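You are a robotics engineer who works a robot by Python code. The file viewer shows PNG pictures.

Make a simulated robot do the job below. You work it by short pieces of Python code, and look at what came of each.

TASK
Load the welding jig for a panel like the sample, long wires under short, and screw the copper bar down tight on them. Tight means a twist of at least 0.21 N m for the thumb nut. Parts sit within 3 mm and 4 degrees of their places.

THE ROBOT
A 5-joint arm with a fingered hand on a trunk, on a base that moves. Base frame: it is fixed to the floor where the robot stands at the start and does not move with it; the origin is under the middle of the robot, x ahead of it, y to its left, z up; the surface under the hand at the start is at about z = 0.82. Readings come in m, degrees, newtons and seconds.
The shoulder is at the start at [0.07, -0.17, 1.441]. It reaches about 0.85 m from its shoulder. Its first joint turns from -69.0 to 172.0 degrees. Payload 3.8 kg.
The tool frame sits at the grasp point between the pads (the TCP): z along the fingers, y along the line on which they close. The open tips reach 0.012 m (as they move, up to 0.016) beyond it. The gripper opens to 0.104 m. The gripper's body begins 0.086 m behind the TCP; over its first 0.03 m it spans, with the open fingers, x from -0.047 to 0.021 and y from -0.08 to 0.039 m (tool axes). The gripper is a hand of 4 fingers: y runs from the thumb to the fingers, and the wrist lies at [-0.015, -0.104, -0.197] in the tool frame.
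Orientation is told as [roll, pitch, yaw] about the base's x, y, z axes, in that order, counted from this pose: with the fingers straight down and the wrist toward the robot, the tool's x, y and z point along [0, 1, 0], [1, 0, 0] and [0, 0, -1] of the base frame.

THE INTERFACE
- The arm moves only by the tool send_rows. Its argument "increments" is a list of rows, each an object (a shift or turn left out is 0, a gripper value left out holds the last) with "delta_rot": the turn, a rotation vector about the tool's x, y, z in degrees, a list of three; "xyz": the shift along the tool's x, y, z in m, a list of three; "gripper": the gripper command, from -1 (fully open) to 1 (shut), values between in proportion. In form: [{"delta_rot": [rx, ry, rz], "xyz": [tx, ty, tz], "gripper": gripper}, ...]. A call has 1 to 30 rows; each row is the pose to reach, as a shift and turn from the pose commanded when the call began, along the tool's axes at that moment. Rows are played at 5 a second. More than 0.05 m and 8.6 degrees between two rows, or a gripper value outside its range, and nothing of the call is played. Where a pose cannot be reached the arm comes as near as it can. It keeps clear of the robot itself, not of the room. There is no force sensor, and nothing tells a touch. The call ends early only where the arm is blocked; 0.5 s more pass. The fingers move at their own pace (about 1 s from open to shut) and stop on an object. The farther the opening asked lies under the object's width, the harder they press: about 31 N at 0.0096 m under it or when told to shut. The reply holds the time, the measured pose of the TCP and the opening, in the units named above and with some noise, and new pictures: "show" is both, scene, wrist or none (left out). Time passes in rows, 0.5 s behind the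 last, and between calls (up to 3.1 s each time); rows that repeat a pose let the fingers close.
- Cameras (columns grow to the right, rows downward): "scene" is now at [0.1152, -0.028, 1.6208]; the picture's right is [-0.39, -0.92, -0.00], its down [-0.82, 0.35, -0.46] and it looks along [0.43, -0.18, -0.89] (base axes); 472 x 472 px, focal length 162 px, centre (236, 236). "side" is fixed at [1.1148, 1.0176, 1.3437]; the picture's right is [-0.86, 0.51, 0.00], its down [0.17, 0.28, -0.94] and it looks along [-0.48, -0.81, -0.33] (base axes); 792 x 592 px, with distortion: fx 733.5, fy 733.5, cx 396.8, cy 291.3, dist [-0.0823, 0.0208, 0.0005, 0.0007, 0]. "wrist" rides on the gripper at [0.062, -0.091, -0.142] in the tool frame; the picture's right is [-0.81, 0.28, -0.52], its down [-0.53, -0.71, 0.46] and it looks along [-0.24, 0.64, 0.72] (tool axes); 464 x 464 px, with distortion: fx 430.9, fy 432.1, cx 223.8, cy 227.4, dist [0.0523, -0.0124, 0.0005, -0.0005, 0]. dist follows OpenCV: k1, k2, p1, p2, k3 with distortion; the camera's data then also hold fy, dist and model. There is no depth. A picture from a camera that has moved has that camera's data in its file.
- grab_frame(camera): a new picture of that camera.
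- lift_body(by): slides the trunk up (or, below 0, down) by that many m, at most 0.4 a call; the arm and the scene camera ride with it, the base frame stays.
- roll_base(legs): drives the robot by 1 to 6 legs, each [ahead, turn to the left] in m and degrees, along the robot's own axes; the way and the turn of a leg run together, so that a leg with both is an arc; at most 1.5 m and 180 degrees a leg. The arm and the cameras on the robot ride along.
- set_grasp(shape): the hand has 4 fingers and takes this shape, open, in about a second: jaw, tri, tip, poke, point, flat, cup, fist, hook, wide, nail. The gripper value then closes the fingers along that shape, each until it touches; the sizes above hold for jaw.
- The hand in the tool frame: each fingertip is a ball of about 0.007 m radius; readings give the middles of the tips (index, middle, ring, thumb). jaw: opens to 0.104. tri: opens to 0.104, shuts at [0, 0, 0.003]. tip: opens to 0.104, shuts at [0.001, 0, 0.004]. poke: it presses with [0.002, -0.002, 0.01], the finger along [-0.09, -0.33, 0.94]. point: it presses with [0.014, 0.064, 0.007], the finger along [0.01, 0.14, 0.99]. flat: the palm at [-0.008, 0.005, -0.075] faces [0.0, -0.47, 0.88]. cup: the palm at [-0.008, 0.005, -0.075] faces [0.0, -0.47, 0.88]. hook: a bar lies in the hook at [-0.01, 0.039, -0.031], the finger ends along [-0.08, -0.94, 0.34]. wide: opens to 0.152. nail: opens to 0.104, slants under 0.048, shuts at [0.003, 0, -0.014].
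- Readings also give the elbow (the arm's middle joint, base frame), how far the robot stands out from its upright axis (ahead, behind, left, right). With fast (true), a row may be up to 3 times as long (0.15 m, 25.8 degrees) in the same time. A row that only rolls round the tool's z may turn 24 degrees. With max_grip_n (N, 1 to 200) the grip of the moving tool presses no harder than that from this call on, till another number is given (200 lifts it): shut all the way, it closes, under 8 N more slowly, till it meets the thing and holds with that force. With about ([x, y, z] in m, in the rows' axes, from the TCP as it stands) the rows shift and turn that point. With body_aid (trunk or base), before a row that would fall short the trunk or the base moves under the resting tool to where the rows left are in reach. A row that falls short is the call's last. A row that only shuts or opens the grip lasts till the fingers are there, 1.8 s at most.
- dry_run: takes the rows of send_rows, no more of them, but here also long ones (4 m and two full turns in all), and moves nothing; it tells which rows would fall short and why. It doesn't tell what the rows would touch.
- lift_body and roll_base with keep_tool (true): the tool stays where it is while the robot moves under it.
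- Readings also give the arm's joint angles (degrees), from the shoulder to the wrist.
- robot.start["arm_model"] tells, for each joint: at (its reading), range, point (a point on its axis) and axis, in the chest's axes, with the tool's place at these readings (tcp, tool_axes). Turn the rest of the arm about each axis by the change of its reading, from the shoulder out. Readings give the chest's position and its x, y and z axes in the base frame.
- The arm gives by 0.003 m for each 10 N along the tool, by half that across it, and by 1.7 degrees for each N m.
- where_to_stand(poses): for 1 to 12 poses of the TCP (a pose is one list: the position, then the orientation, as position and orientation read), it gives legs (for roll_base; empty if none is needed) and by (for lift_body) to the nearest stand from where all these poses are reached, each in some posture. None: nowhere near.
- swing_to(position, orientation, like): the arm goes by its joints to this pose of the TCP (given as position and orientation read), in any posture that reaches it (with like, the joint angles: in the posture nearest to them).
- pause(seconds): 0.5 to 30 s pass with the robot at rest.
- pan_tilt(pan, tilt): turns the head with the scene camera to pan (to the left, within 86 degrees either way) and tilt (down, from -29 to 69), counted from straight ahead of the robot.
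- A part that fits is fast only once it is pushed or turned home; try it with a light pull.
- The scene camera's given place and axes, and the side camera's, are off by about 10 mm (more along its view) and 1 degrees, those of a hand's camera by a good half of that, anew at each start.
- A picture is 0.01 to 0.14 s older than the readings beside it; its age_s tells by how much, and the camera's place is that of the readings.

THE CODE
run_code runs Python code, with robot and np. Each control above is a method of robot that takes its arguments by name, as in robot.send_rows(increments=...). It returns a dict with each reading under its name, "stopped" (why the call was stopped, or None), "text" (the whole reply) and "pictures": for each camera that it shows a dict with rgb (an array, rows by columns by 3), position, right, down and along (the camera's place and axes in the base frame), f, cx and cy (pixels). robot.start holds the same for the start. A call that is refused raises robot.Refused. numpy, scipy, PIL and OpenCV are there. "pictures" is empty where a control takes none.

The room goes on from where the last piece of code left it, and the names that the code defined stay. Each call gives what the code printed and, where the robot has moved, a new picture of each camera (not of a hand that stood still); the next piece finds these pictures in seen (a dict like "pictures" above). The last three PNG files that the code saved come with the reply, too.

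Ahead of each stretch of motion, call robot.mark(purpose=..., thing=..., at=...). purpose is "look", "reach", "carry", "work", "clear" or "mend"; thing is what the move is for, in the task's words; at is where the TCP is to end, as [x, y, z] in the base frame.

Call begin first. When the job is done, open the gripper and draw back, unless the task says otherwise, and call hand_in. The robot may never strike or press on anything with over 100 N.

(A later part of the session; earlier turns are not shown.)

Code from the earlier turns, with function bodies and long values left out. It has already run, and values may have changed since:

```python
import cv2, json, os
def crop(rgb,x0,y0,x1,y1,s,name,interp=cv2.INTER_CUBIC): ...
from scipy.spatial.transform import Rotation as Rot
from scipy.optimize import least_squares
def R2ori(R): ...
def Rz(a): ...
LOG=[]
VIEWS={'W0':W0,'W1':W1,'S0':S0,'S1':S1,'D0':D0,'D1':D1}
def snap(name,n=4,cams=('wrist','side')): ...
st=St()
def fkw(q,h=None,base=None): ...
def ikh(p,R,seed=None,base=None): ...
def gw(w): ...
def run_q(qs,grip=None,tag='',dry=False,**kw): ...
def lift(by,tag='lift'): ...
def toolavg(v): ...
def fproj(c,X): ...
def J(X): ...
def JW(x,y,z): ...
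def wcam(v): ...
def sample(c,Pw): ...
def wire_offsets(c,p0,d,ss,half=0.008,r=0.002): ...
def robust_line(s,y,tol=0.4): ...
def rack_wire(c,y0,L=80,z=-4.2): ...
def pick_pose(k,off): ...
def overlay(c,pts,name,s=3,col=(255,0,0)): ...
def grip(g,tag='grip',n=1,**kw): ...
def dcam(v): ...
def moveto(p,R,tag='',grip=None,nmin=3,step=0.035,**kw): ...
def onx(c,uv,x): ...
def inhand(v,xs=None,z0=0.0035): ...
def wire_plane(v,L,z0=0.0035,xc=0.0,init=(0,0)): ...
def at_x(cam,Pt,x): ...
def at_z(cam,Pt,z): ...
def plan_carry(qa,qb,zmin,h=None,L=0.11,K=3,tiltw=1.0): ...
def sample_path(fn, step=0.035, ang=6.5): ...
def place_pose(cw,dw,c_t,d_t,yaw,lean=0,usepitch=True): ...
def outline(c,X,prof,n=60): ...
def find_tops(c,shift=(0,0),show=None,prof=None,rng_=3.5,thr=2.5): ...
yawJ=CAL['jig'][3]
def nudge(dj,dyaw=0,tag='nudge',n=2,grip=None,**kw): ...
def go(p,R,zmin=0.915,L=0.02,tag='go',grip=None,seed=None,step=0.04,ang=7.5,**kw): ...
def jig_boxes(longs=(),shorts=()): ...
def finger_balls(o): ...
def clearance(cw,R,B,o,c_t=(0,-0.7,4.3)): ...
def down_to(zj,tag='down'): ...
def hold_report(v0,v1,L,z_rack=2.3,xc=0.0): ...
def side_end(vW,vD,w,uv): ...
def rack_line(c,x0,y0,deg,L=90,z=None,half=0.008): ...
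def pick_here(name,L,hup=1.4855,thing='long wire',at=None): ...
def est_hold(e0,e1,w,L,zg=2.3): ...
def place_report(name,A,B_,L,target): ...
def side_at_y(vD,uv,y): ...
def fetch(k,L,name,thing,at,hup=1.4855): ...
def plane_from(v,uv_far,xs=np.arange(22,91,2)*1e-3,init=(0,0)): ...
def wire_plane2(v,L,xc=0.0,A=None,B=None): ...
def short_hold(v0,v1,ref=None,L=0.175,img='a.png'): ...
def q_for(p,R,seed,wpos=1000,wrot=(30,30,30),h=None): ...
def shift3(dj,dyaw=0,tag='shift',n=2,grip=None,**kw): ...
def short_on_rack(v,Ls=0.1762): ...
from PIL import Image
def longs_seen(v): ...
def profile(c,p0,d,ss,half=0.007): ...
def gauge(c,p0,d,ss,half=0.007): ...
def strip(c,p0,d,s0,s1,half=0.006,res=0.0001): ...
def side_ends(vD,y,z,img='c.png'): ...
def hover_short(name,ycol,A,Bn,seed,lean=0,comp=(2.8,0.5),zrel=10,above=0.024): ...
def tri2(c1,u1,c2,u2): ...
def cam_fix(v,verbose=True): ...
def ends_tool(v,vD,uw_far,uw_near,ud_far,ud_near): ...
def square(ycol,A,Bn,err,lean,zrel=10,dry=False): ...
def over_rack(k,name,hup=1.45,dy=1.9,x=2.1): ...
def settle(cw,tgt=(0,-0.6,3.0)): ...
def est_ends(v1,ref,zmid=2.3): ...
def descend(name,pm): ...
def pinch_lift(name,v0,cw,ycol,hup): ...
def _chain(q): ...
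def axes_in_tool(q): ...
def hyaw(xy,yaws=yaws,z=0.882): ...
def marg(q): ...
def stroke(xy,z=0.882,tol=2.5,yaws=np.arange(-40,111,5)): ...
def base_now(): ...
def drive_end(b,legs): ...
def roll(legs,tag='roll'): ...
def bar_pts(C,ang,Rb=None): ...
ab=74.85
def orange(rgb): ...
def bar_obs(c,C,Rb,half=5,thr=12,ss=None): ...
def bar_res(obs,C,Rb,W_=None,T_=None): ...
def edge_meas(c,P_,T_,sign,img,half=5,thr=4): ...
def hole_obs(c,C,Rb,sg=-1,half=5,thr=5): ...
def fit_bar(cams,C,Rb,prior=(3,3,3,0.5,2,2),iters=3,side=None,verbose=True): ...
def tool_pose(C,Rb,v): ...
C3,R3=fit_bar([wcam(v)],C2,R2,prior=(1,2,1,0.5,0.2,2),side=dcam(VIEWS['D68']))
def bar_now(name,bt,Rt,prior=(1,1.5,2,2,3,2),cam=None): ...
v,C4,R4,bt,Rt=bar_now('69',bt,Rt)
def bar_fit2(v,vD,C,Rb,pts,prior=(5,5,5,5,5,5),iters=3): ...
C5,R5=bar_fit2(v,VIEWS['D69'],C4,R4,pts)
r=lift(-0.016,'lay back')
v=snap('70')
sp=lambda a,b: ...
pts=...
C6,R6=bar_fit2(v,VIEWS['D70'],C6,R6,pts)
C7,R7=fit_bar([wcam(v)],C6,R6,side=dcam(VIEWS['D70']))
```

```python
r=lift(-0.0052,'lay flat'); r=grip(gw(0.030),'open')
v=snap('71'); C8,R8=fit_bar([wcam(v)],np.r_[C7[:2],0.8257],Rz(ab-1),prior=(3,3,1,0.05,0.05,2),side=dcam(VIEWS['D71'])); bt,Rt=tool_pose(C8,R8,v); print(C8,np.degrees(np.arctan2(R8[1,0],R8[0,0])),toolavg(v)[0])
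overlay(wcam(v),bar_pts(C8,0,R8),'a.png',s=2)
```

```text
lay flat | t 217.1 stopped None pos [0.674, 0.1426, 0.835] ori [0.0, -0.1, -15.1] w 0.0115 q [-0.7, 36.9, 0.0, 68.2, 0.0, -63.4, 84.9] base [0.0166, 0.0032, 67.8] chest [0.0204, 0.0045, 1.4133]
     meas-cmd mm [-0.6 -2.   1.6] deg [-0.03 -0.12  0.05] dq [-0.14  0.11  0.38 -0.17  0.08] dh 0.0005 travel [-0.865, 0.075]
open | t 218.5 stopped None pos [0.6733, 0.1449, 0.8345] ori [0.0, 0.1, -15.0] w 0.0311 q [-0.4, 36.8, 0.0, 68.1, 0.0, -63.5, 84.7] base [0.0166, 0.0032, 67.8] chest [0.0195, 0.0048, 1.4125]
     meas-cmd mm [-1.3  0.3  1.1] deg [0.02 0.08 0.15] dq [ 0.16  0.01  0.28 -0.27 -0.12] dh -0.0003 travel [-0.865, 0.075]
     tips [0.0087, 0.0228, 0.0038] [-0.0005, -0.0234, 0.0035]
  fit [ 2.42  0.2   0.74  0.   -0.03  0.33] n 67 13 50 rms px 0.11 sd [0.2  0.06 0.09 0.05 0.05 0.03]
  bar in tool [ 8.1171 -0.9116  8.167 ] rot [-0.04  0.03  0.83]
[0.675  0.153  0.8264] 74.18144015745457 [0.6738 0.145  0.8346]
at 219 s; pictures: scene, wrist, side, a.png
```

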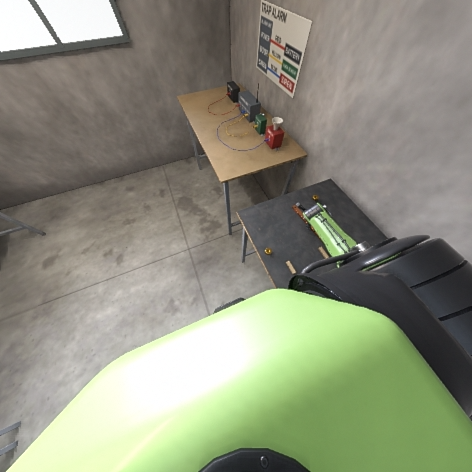

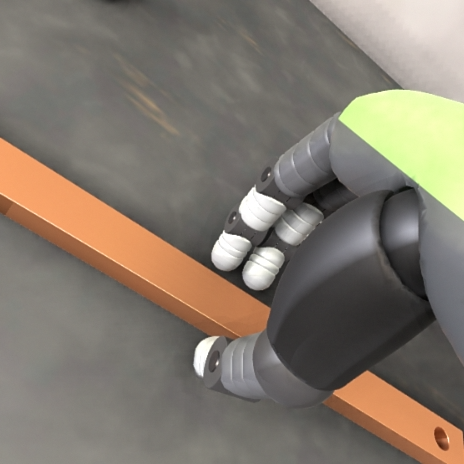

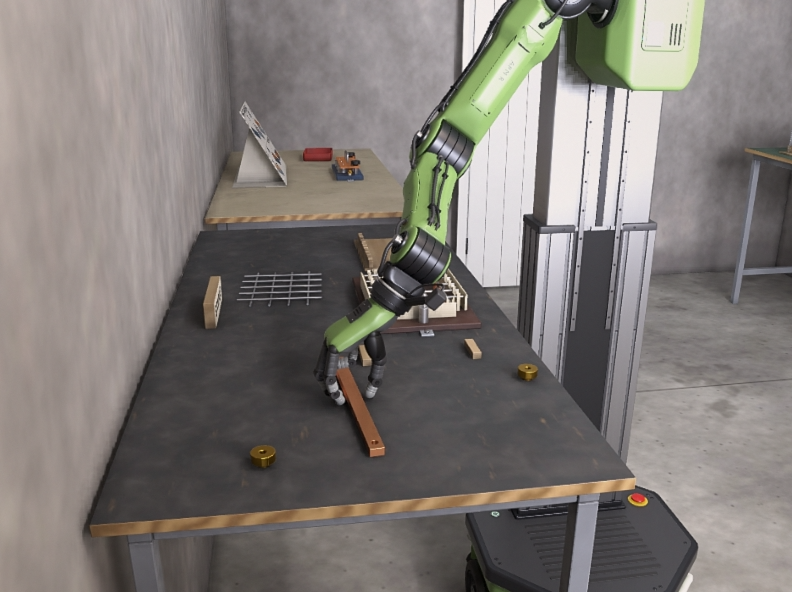

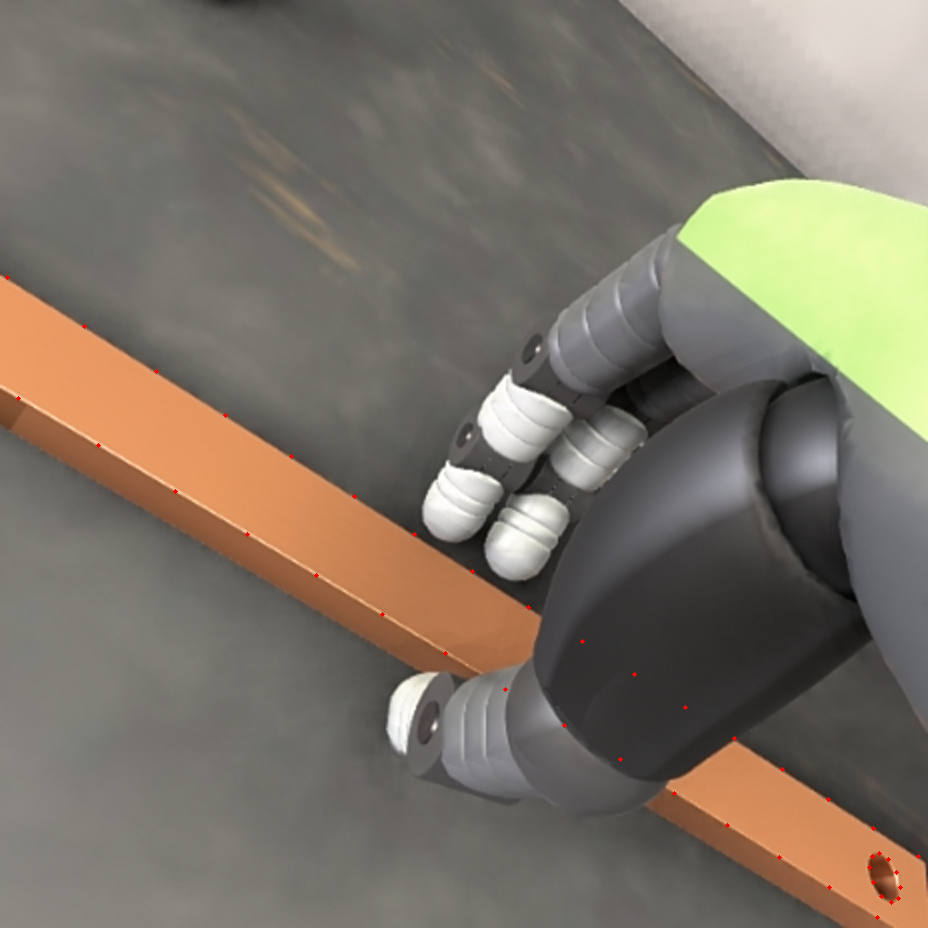

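```python
p,R=fkw(st.q); p2=p+R@np.array([0.0076,-0.0003,0.0041]); R2=R@Rot.from_euler('z',0.8,degrees=True).as_matrix()
robot.mark(purpose='mend',thing='copper bar',at=p2.tolist())
qa,ha=ikh(p2,R2,st.q); print(st.h-ha); assert st.h-ha>0.003
moveto(p2,R2,'centre',nmin=2); lift(ha-st.h,'down')
v=snap('72'); C9,R9=fit_bar([wcam(v)],C8,R8,prior=(1,1,1,0.05,0.05,1),side=dcam(VIEWS['D72'])); bt,Rt=tool_pose(C9,R9,v); print(C9,toolavg(v)[0],LOG[-1]['fingertips'])
overlay(wcam(v),bar_pts(C9,0,R9),'a.png',s=2); crop(VIEWS['D72']['rgb'],300,350,400,430,10,'b.png',cv2.INTER_LANCZOS4)
```

```text
0.011800678580497603
centre | t 219.4 stopped None pos [0.6741, 0.1504, 0.8411] ori [0.0, 0.0, -15.9] w 0.0308 q [0.4, 36.8, 0.0, 68.8, 0.0, -65.4, 84.8] base [0.0166, 0.0032, 67.8] chest [0.0195, 0.0048, 1.4125]
     meas-cmd mm [-2.2 -1.6 -0.1] deg [-0.01 -0.02  0.05] dq [-0.18  0.01  0.39 -0.19  0.02] dh -0.0003 travel [-0.865, 0.075]
down | t 220.3 stopped None pos [0.6744, 0.1518, 0.831] ori [0.2, -0.1, -15.8] w 0.0312 q [0.4, 36.9, 0.0, 69.1, 0.0, -65.5, 84.8] base [0.0165, 0.0032, 67.8] chest [0.0175, 0.0037, 1.4014]
     meas-cmd mm [-1.9 -0.2  1.7] deg [ 0.16 -0.17  0.15] dq [-0.18  0.11  0.69 -0.29  0.02] dh 0.0004 travel [-0.853, 0.087]
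  fit [-1.02  0.49 -0.86  0.    0.01 -0.05] n 69 11 50 rms px 0.07 sd [0.19 0.05 0.08 0.05 0.04 0.03]
  bar in tool [ 0.4019 -0.0177  5.8896] rot [ 0.1  -0.14  0.12]
[0.6743 0.1522 0.8256] [0.6742 0.1518 0.8315] [[0.0078, 0.0215, 0.003], [-0.0078, 0.022, 0.0038], [-0.0251, -0.0069, -0.0564], [0.0004, -0.0224, 0.0035]]
at 220 s; pictures: scene, wrist, side, a.png, b.png
```

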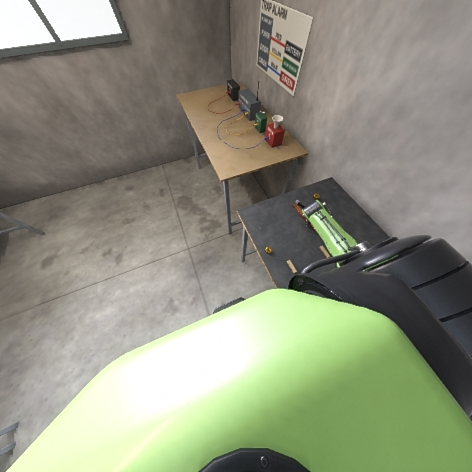

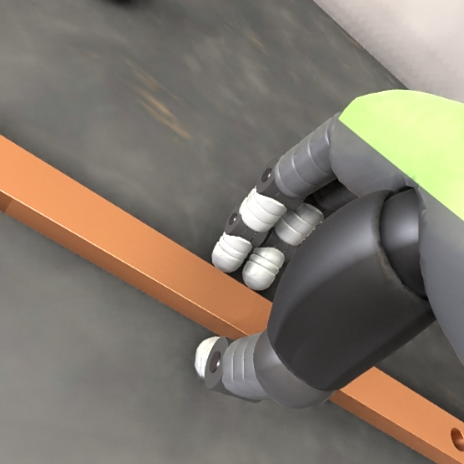

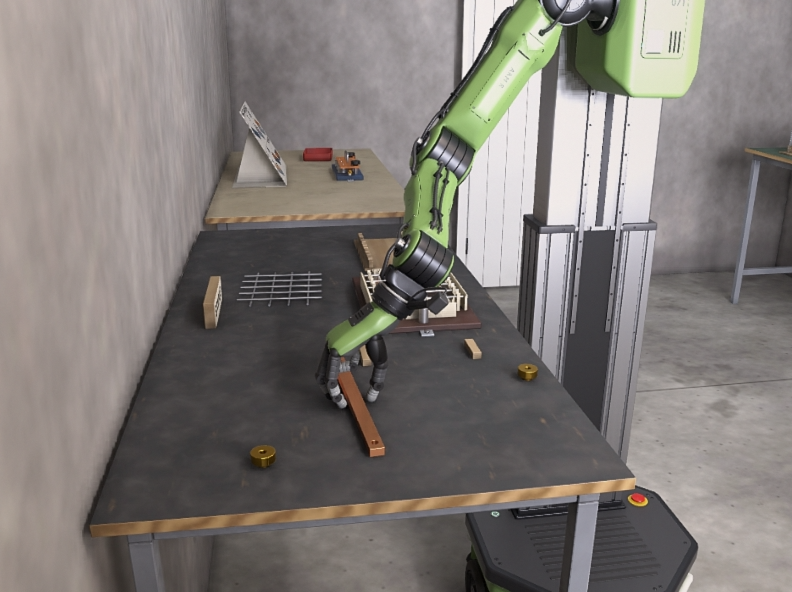

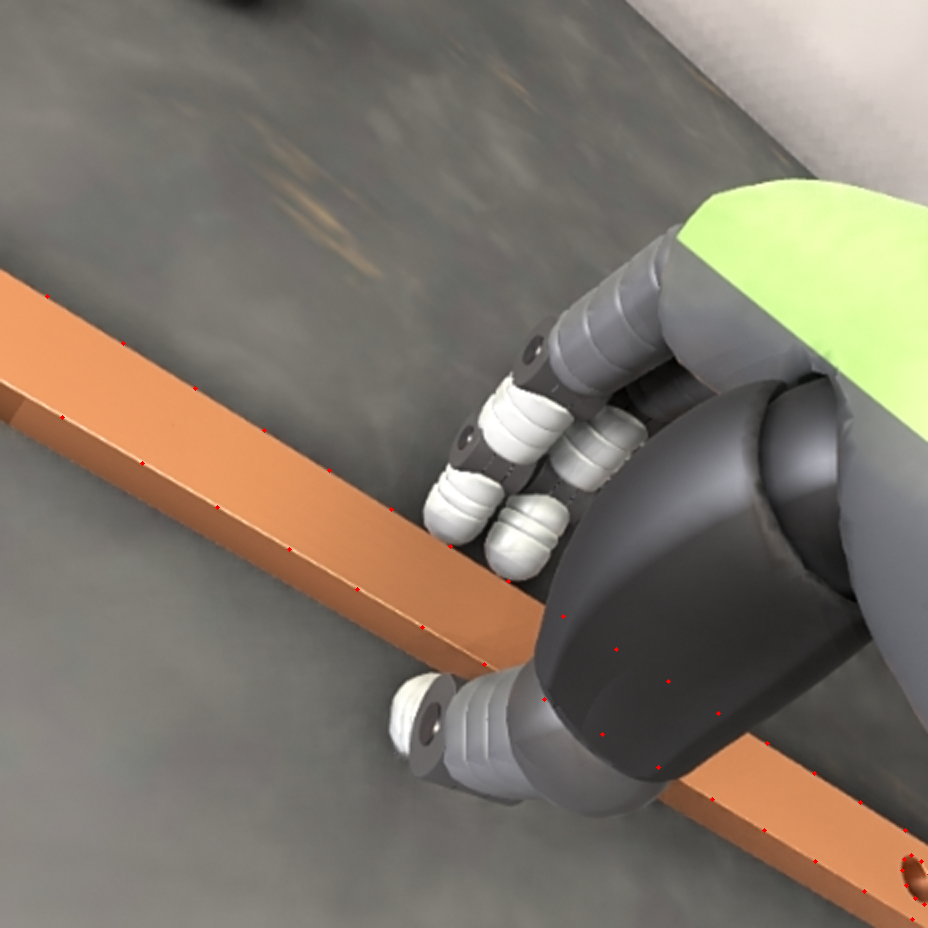

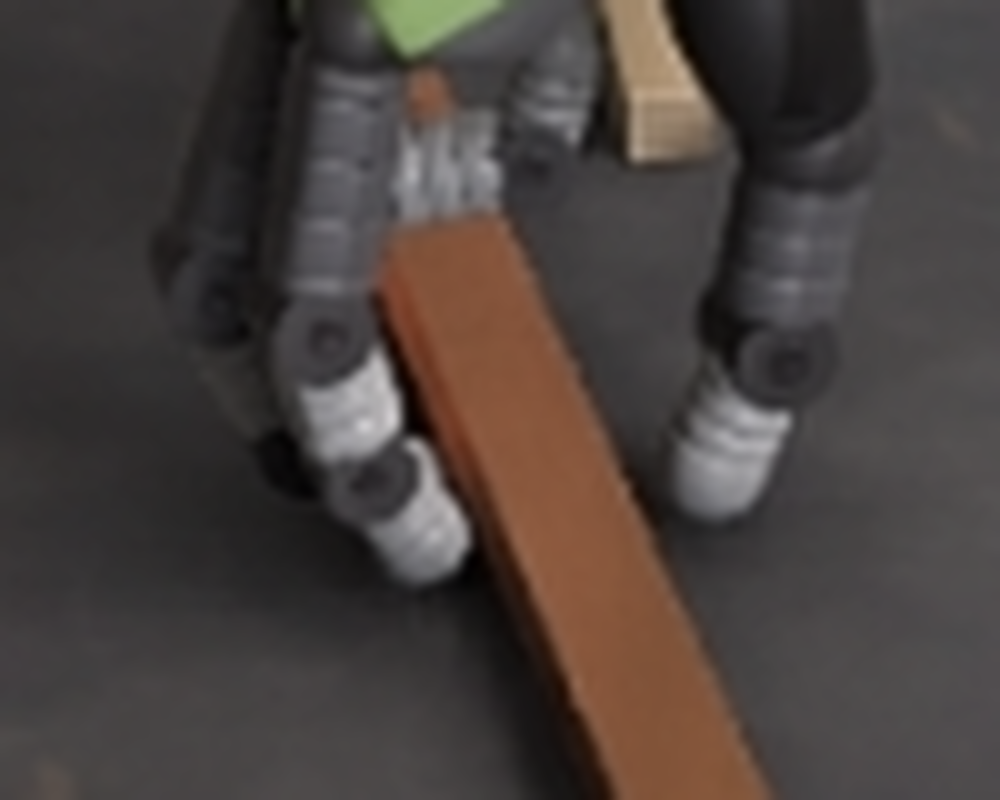

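```python
r=grip(1,'grip',n=3,max_grip_n=18); print(r['fingertips'])
v=snap('73'); C9,R9=fit_bar([wcam(v)],C9,R9,prior=(1,1,1,1,0.3,2),side=dcam(VIEWS['D73'])); bt,Rt=tool_pose(C9,R9,v)
overlay(wcam(v),bar_pts(C9,0,R9),'a.png',s=2)
```

```text
grip | t 221.4 stopped None pos [0.6752, 0.1518, 0.8324] ori [0.2, -0.2, -15.8] w 0.0175 q [0.4, 37.0, 0.0, 69.1, 0.0, -65.6, 84.8] base [0.0166, 0.0032, 67.8] chest [0.0184, 0.0045, 1.4015]
     meas-cmd mm [-1.1 -0.2  3.1] deg [ 0.13 -0.27  0.15] dq [-0.18  0.21  0.69 -0.39  0.02] dh 0.0005 travel [-0.853, 0.087]
     tips [0.0095, 0.0139, 0.0037] [0.0003, -0.0172, 0.0023]
[[0.0095, 0.0139, 0.0037], [-0.009, 0.0136, 0.0043], [-0.0248, -0.0065, -0.0577], [0.0003, -0.0172, 0.0023]]
  fit [-0.64  0.27  0.29  0.35 -0.04 -0.01] n 69 11 50 rms px 0.07 sd [0.24 0.05 0.09 0.48 0.06 0.04]
  bar in tool [-0.409  -1.3291  6.6149] rot [ 0.53 -0.08  0.08]
at 221 s; pictures: scene, wrist, side, a.png
```

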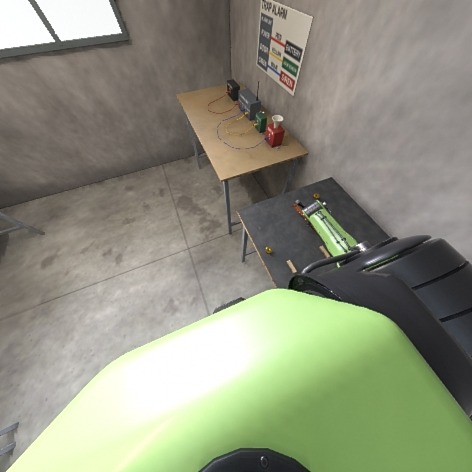

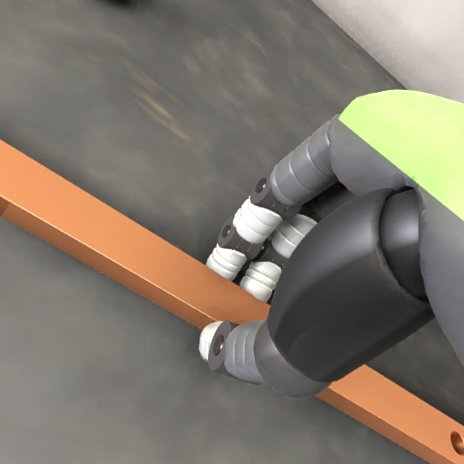

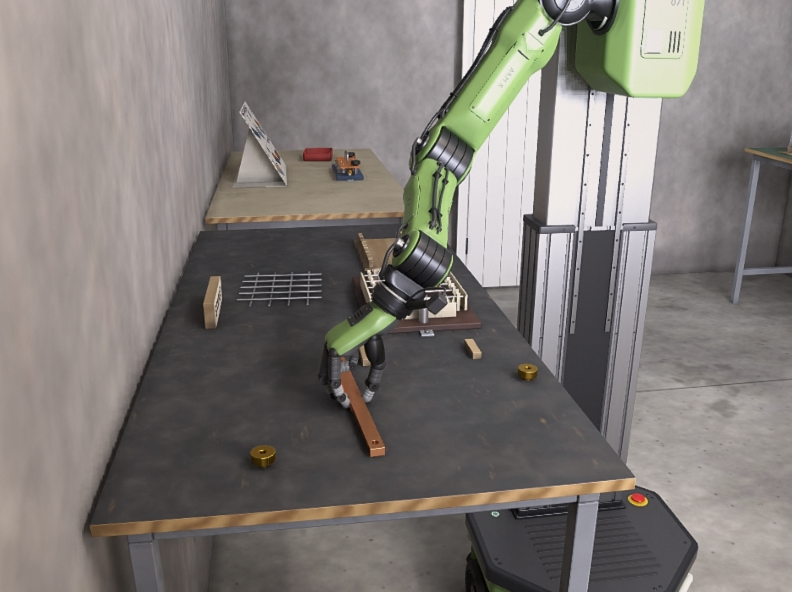

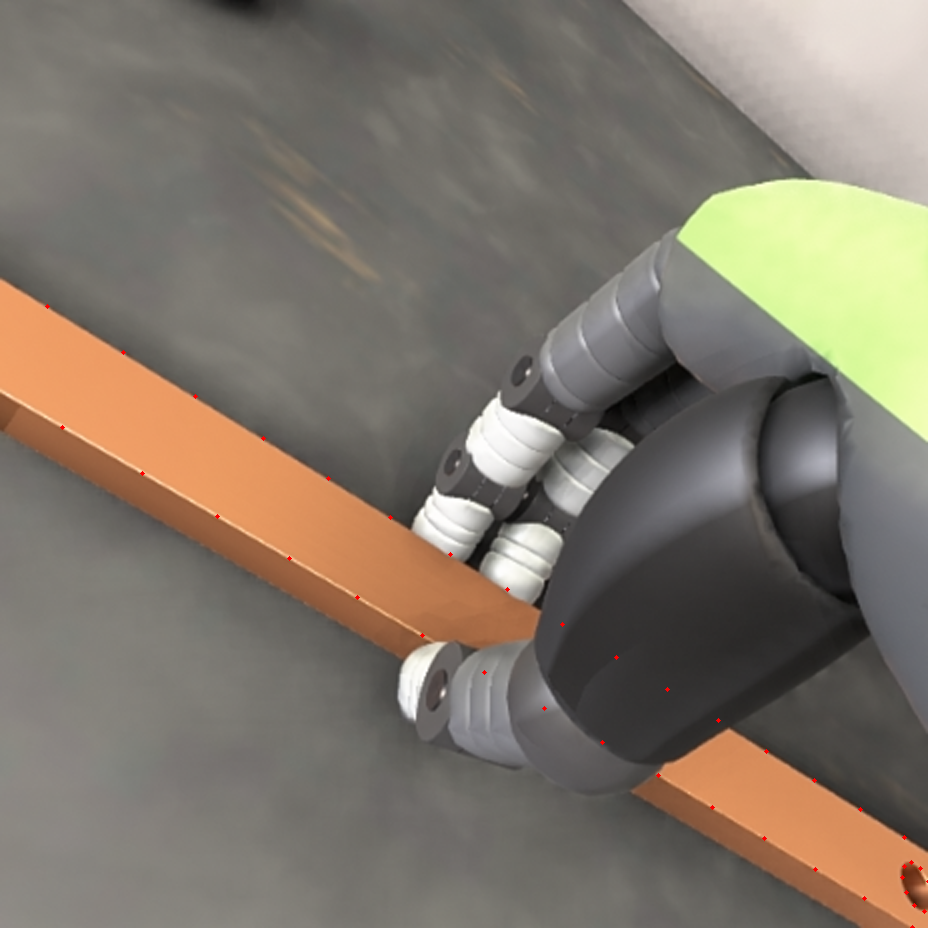

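```python
robot.mark(purpose='carry',thing='copper bar',at=JW(0,0,21).tolist())
r=lift(0.012,'lift'); print(r['fingertips'])
def bar_now(name,bt,Rt,prior=(1,1.5,2,2,3,3),side=True):
    v=snap(name); pT,Rm=toolavg(v); c=wcam(v); d=dcam(VIEWS['D'+name])
    C,Rb=fit_bar([c],pT+Rm@bt,Rm@Rt,prior=prior,verbose=False); C,Rb=fit_bar([c],C,Rb,prior=prior,side=d if side else None); bt,Rt=tool_pose(C,Rb,v)
    print('  holes (bottom) L',J(C+Rb@[0.1306,0,-0.006])[0].round(1),'R',J(C+Rb@[-0.1306,0,-0.006])[0].round(1))
    overlay(c,bar_pts(C,0,Rb),'a.png',s=2)
    uv=fproj(d,bar_pts(C,0,Rb)); x0,y0=(uv.min(0)-15).astype(int); x1,y1=(uv.max(0)+18).astype(int); s=int(900/max(x1-x0,y1-y0))
    im=cv2.resize(d['rgb'][y0:y1,x0:x1],None,fx=s,fy=s,interpolation=cv2.INTER_LANCZOS4)
    for u_ in uv: cv2.circle(im,(int((u_[0]-x0+.5)*s),int((u_[1]-y0+.5)*s)),2,(0,255,0),-1)
    Image.fromarray(im).save('b.png'); print('  side crop',x0,y0,s)
    return v,C,Rb,bt,Rt
v,C9,R9,bt,Rt=bar_now('74',bt,Rt)
```

```text
lift | t 222.3 stopped None pos [0.6735, 0.1514, 0.8412] ori [0.0, 0.0, -15.7] w 0.0144 q [0.2, 36.9, 0.0, 69.3, 0.0, -65.7, 84.9] base [0.0166, 0.0032, 67.9] chest [0.0193, 0.0054, 1.4118]
     meas-cmd mm [-2.8 -0.6 -0.1] deg [-0.01 -0.02  0.25] dq [-0.38  0.11  0.89 -0.49  0.12] dh -0.0012 travel [-0.865, 0.075]
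[[0.0105, 0.0135, 0.0041], [-0.0092, 0.0135, 0.0042], [-0.0264, -0.0057, -0.0633], [0.0, -0.0163, 0.0024]]
  fit [-10.58  -5.11  -5.16 -12.91  -0.61   0.51] n 70 3 47 rms px 0.18 sd [0.43 0.17 0.24 4.55 0.08 0.07]
  bar in tool [-12.2886  -0.6014   8.5198] rot [ 1.21  1.94 -0.46]
  holes (bottom) L [142.2 523.6 -19.7] R [170.3 264.1 -28.6]
  side crop 314 335 7
at 222 s; pictures: scene, wrist, side, a.png, b.png
```

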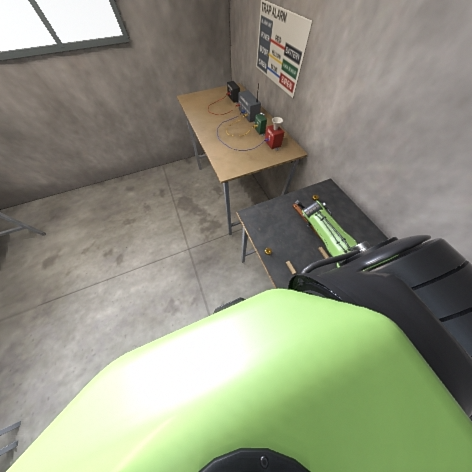

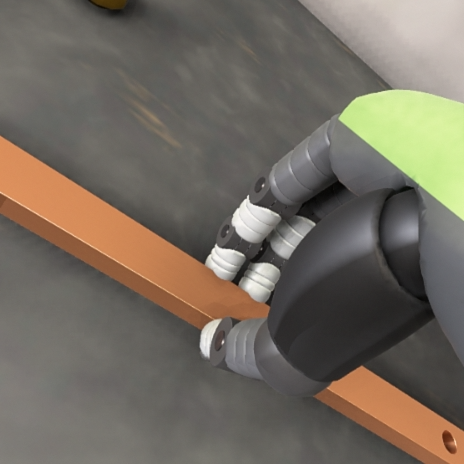

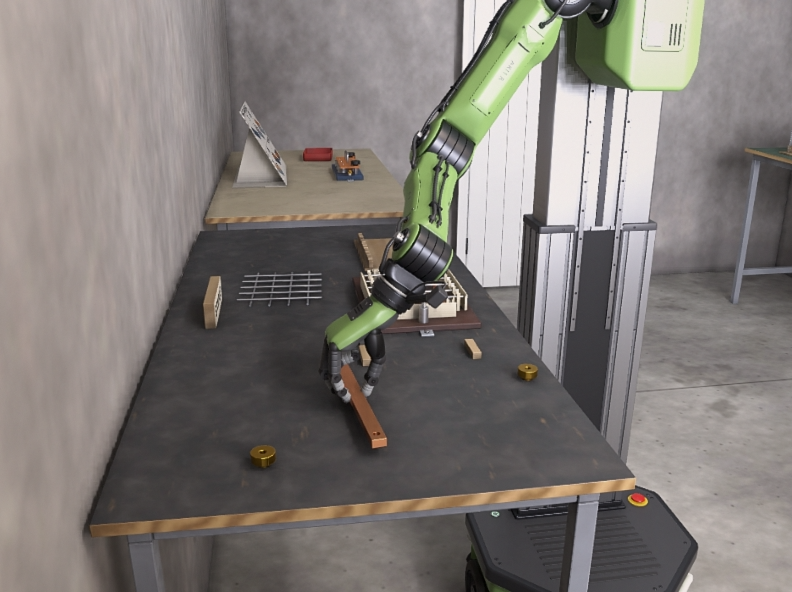

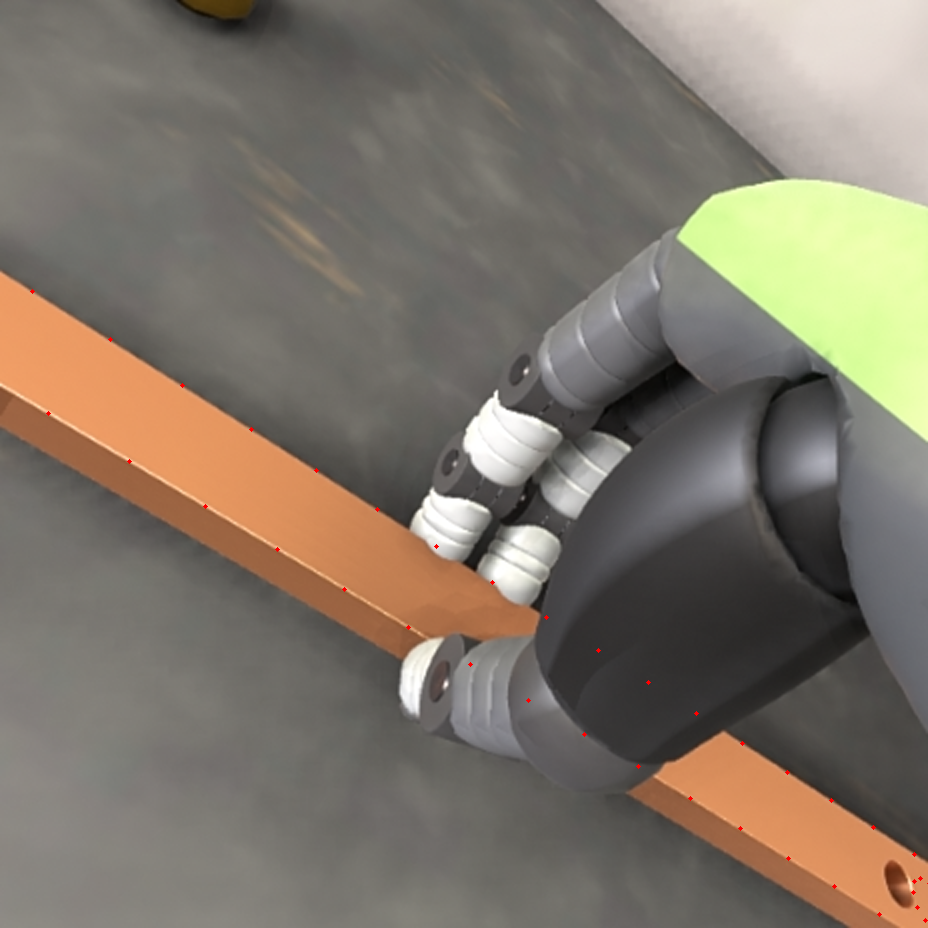

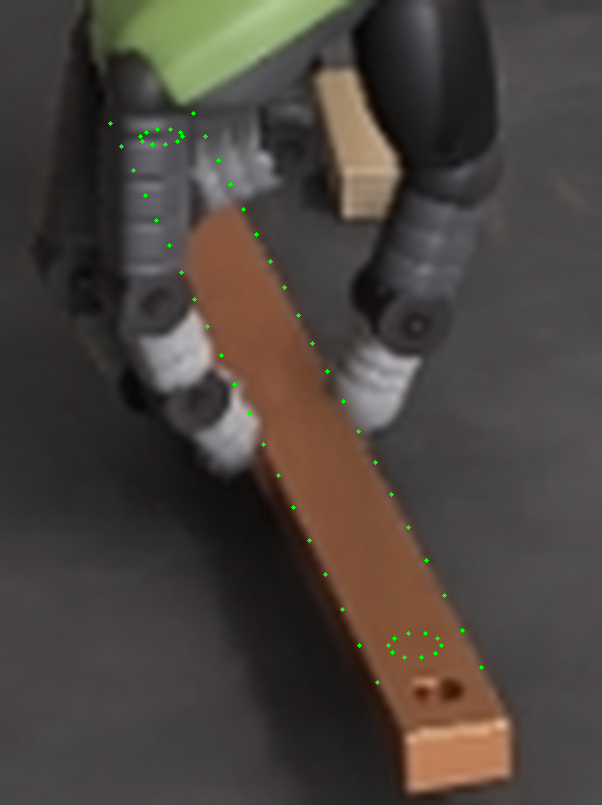

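```python
def side_pts(x0,y0,s,hole,tl,tr,bl,br):
    sp=lambda a:(x0+a[0]/s-.5,y0+a[1]/s-.5)
    return [('D',P1,sp(a)) for P1,a in(((0.1306,0,0.006),hole),((0.1452,-0.01,0.006),tl),((0.1452,0.01,0.006),tr),((0.1452,-0.01,-0.006),bl),((0.1452,0.01,-0.006),br)) if a is not None]
pts=side_pts(314,335,7,(440,690),(405,735),(512,722),(407,793),(511,778))+[('W',(-0.1306,0,0.006),(450,442))]
pT,Rm=toolavg(v); Ci=pT+Rm@np.array([0,-0.001,0.008]); Ri=Rm@np.diag([1,-1,-1.])@Rot.from_euler('y',-1.9,degrees=True).as_matrix()
Ci,Ri=bar_fit2(v,VIEWS['D74'],Ci,Ri,pts,prior=(1,3,3,3,3,3)); Ci,Ri=fit_bar([wcam(v)],Ci,Ri,prior=(1,1,1,2,1,1),side=dcam(VIEWS['D74']),iters=3) if False else (Ci,Ri)
bt,Rt=tool_pose(Ci,Ri,v); print(J(Ci+Ri@[0.1452,0,-0.006]),J(Ci+Ri@[-0.1452,0,-0.006]))
overlay(wcam(v),bar_pts(Ci,0,Ri),'a.png',s=2)
```

```text
fit [ 5.55  1.7   2.94  0.02  1.22 -0.32] [-0.2 -0.1 -0.3 -0.1 -0.3 -0.1 -0.5 -0.2 -0.2  0.1 -0.1 -0.1]
  bar in tool [ 5.4516 -2.7042  4.88  ] rot [0.03 0.68 0.32]
[[138.8006 555.7229 -18.8138]] [[166.2235 266.6406 -22.2117]]
at 222 s; pictures: a.png
```

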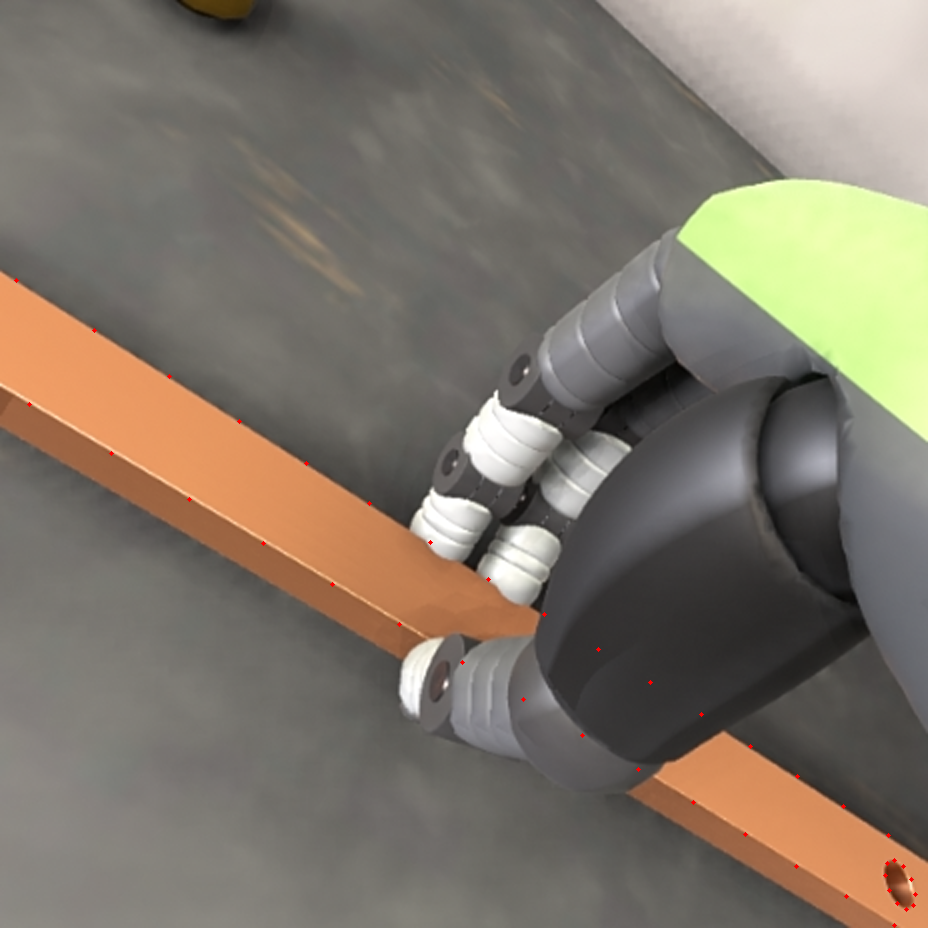

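```python
def fit_hold(v,vD,bt,Rt,hole_px=None,spts=(),xprior=0.3,x0=-0.2,cam=None,iters=3):
    c=cam or wcam(v); d=dcam(vD); pT,Rm=toolavg(v); pT=pT+(c['position']-wcam(v)['position'])
    x=np.r_[bt*1e3,np.degrees(Rot.from_matrix(Rt@np.diag([1,-1,-1])).as_rotvec()),0,0]
    pose=lambda x:(pT+Rm@x[:3]*1e-3,Rm@Rot.from_rotvec(np.radians(x[3:6])).as_matrix()@np.diag([1,-1,-1.]))
    for it in range(iters+1):
        C,Rb=pose(x); eo=bar_obs(c,C,Rb,half=[8,5,3,3][it]); ho=hole_obs(c,C,Rb,half=2.5) if it>0 else []
        def f(x):
            C,Rb=pose(x)
            return np.r_[bar_res(eo,C,Rb)/0.5,[(fproj(c,[C+Rb@P1])[0]-u)@n/0.4 for c_,P1,u,n,g in ho],(fproj(c,[C+Rb@[-0.1306,0,0.006]])[0]-hole_px)/(0.3 if it==0 else 1.5) if hole_px is not None else [],
                         np.ravel([(fproj(d,[C+Rb@np.array(P1)])[0]+x[6:8]-u)/0.3 for k,P1,u in spts]),(x[0]-x0)/xprior,x[3]/3,x[6:8]/0.5]
        s=least_squares(f,x,loss='soft_l1'); x=s.x
    C,Rb=pose(x); print('  in tool',x.round(2),'n',len(eo),len(ho),'edge rms',round(float(np.median(np.abs(s.fun[:len(eo)]))*0.5),2))
    print('  holes (bottom) L',J(C+Rb@[0.1306,0,-0.006])[0].round(1),'R',J(C+Rb@[-0.1306,0,-0.006])[0].round(1))
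    return C,Rb,x[:3]*1e-3,Rm.T@Rb
Ci,Ri,bt,Rt=fit_hold(v,VIEWS['D74'],np.array([0,-0.001,0.008]),Rt,(450,442),pts[:5])
Ci,Ri,bt,Rt=fit_hold(v,VIEWS['D74'],bt,Rt,(450,442),())
overlay(wcam(v),bar_pts(Ci,0,Ri),'a.png',s=2)
```

```text
in tool [ 0.04 -1.22  7.28  1.24  1.45 -0.14  1.5   1.81] n 68 12 edge rms 0.1
  holes (bottom) L [141.  535.9 -19.6] R [167.8 276.1 -26.2]
  in tool [-0.11 -1.28  7.18  1.64  1.54 -0.2   0.    0.  ] n 69 12 edge rms 0.1
  holes (bottom) L [140.8 535.7 -19.3] R [167.8 276.  -26.3]
at 222 s; pictures: a.png
```

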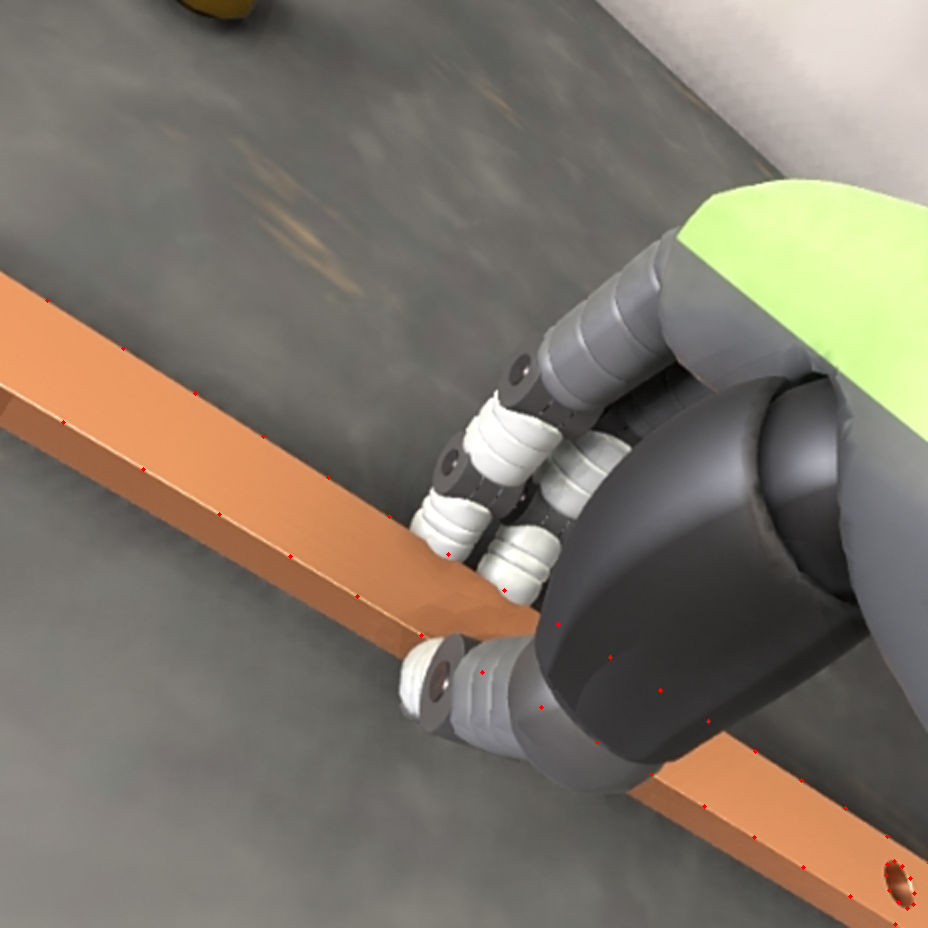

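```python
r=lift(0.020,'lift'); print(r['fingertips'])
def hole_px(v,near=(450,442)):
    x0,y0=int(near[0])-14,int(near[1])-16; sub=v['rgb'][y0:y0+34,x0:x0+28].astype(float); g=sub.sum(-1)/3; o=sub[...,0]-sub[...,2]
    m=(g<np.median(g[o>40])-25)&(o>25); n,lab,stt,cen=cv2.connectedComponentsWithStats(m.astype(np.uint8)); k=1+stt[1:,4].argmax(); return cen[k]+[x0,y0],stt[k,4]
print(hole_px(VIEWS['W74']))
v=snap('75'); hp,ar=hole_px(v); print(hp,ar)
Ci,Ri,bt,Rt=fit_hold(v,VIEWS['D75'],bt,Rt,hp+[0.7,0],())
overlay(wcam(v),bar_pts(Ci,0,Ri),'a.png',s=2)
```

```text
lift | t 223.2 stopped None pos [0.6739, 0.1499, 0.8619] ori [-0.1, -0.2, -15.8] w 0.0144 q [0.0, 37.1, 0.0, 69.9, 0.0, -66.2, 85.0] base [0.0166, 0.0032, 67.8] chest [0.0193, 0.0048, 1.4297]
     meas-cmd mm [-2.4 -2.1  0.6] deg [-0.16 -0.18  0.15] dq [-0.58  0.31  1.49 -0.99  0.22] dh -0.0033 travel [-0.885, 0.055]
[[0.0105, 0.0135, 0.0041], [-0.0092, 0.0135, 0.0042], [-0.0263, -0.0045, -0.0657], [0.0, -0.0163, 0.0024]]
(array([448.3092, 441.7633]), np.int32(207))
[448.0049 442.201 ] 204
  in tool [-0.15 -1.18  7.34  1.68  1.56 -0.06  0.    0.  ] n 69 12 edge rms 0.09
  holes (bottom) L [142.3 534.9   0.5] R [168.3 275.1  -6.2]
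at 223 s; pictures: scene, wrist, side, a.png
```

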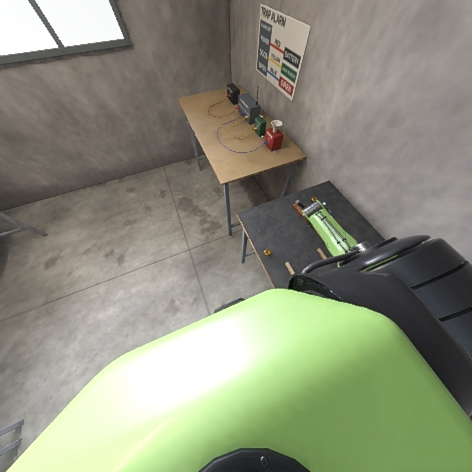

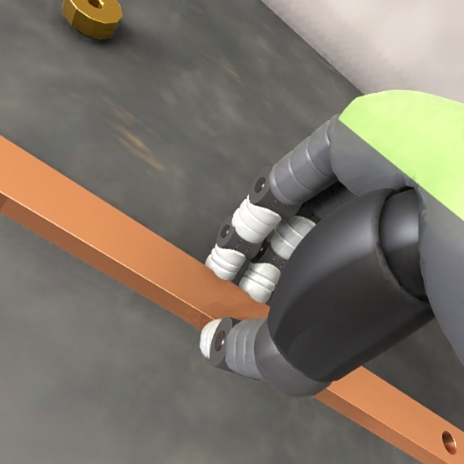

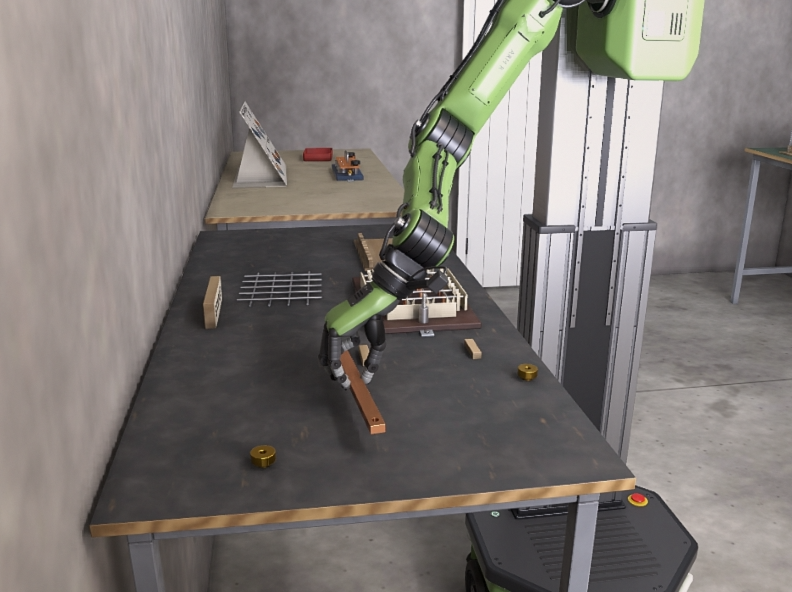

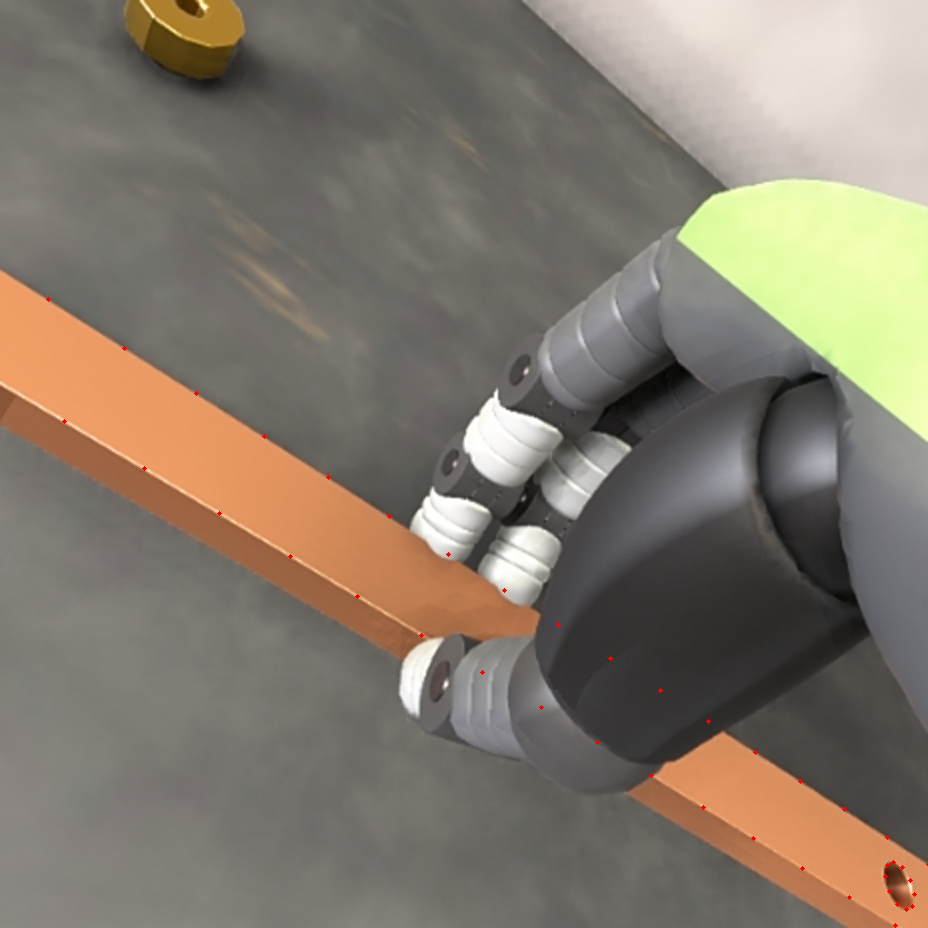

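```python
r=lift(1.462-st.h,'lift')
r=roll([(-0.250,0.5)]); print(r['fingertips'])
v=snap('76'); hp,ar=hole_px(v); print(hp,ar)
Ci,Ri,bt,Rt=fit_hold(v,VIEWS['D76'],bt,Rt,hp+[0.7,0],())
def bar_target(zb,bt,Rt,pitch=0,dx=0,dy=0,dyaw=0):
    """tool pose that holds the bar over the studs with its underside at jig height zb (mm) in the middle"""
    Rw=Rz(yawJ+90+dyaw)@Rot.from_euler('y',-pitch,degrees=True).as_matrix(); Cw=JW(dx,dy,zb+6); R=Rw@Rt.T; return Cw-R@bt,R
p,R=bar_target(8,bt,Rt,pitch=1.0); qb,hb=ikh(p,R,np.array([-37,43,129,-100,114.])); print(qb,hb,R2ori(R))
qs=sample_path(plan_carry(st.q,qb,0.90,L=0.14),0.03,6); 
for q_ in qs:
    p_,R_=fkw(q_); C_=p_+R_@bt; Rb_=R_@Rt; print(J(C_+Rb_@[0.145,0,-0.006])[0].round(),J(C_+Rb_@[-0.145,0,-0.006])[0].round(),R2ori(R_).round(1))
print(run_q(qs,dry=True))
```

```text
lift | t 224.0 stopped None pos [0.6755, 0.1512, 0.8907] ori [0.0, 0.0, -15.9] w 0.0144 q [0.3, 36.9, 0.0, 68.9, 0.0, -65.4, 84.8] base [0.0166, 0.0032, 67.8] chest [0.0176, 0.005, 1.4625]
     meas-cmd mm [-0.8 -0.8  0.3] deg [-0.01 -0.02  0.05] dq [-0.28  0.11  0.49 -0.19  0.02] dh 0.0005 travel [-0.914, 0.026]
roll | t 226.5 stopped None pos [0.5795, -0.0787, 0.8913] ori [-0.1, 0.1, -15.6] w 0.0138 q [0.3, 36.9, 0.0, 69.1, 0.0, -65.5, 84.8] base [-0.0717, -0.2284, 68.2] chest [-0.0754, -0.2293, 1.4621]
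  base [-0.0754 -0.2293 68.2422] jig [-402.1002 -222.4504] -0.29
   time: 226.5
[[0.009, 0.0129, 0.0037], [-0.0103, 0.0126, 0.0032], [-0.0263, -0.0045, -0.0657], [0.0013, -0.0169, 0.0028]]
[459.7953 450.1969] 127
  in tool [-0.17 -1.66  7.47  0.13 -1.68  2.26  0.    0.  ] n 67 8 edge rms 0.09
  holes (bottom) L [142.1 286.4  21.8] R [159.2  25.9  29.7]
[-39.6244  46.4718 130.3795 -96.5437 117.1925] 1.3322279546883262 [  2.6803  -0.2052 -19.2124]
[138. 297.  31.] [156.   7.  40.] [ -0.1  -0.6 -15.7]
[131. 290.  42.] [148.   1.  51.] [ -0.1  -1.3 -15.8]
[119. 279.  51.] [134. -10.  60.] [ -0.1  -1.6 -16.1]
[105. 265.  55.] [117. -25.  63.] [  0.1  -1.4 -16.9]
[ 92. 247.  54.] [ 98. -42.  61.] [  0.2  -0.8 -17.9]
[ 78. 228.  53.] [ 80. -62.  61.] [  0.2  -0.1 -18.7]
[ 62. 209.  60.] [ 65. -81.  69.] [ -0.1   0.  -18.5]
[ 46. 194.  74.] [ 54. -96.  85.] [ -0.4  -0.3 -17.7]
[ 33. 181.  91.] [  43. -108.  101.] [ -0.3  -0.6 -17. ]
[ 21. 170. 106.] [  32. -119.  114.] [  0.2  -0.8 -17. ]
[ 12. 160. 120.] [  20. -129.  124.] [  1.   -0.7 -17.5]
[  5. 152. 132.] [   9. -138.  130.] [  1.9  -0.5 -18.4]
[ -0. 145. 140.] [   0. -145.  135.] [  2.7  -0.2 -19.2]
every row is in reach
at 226 s; pictures: scene, wrist, side
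```

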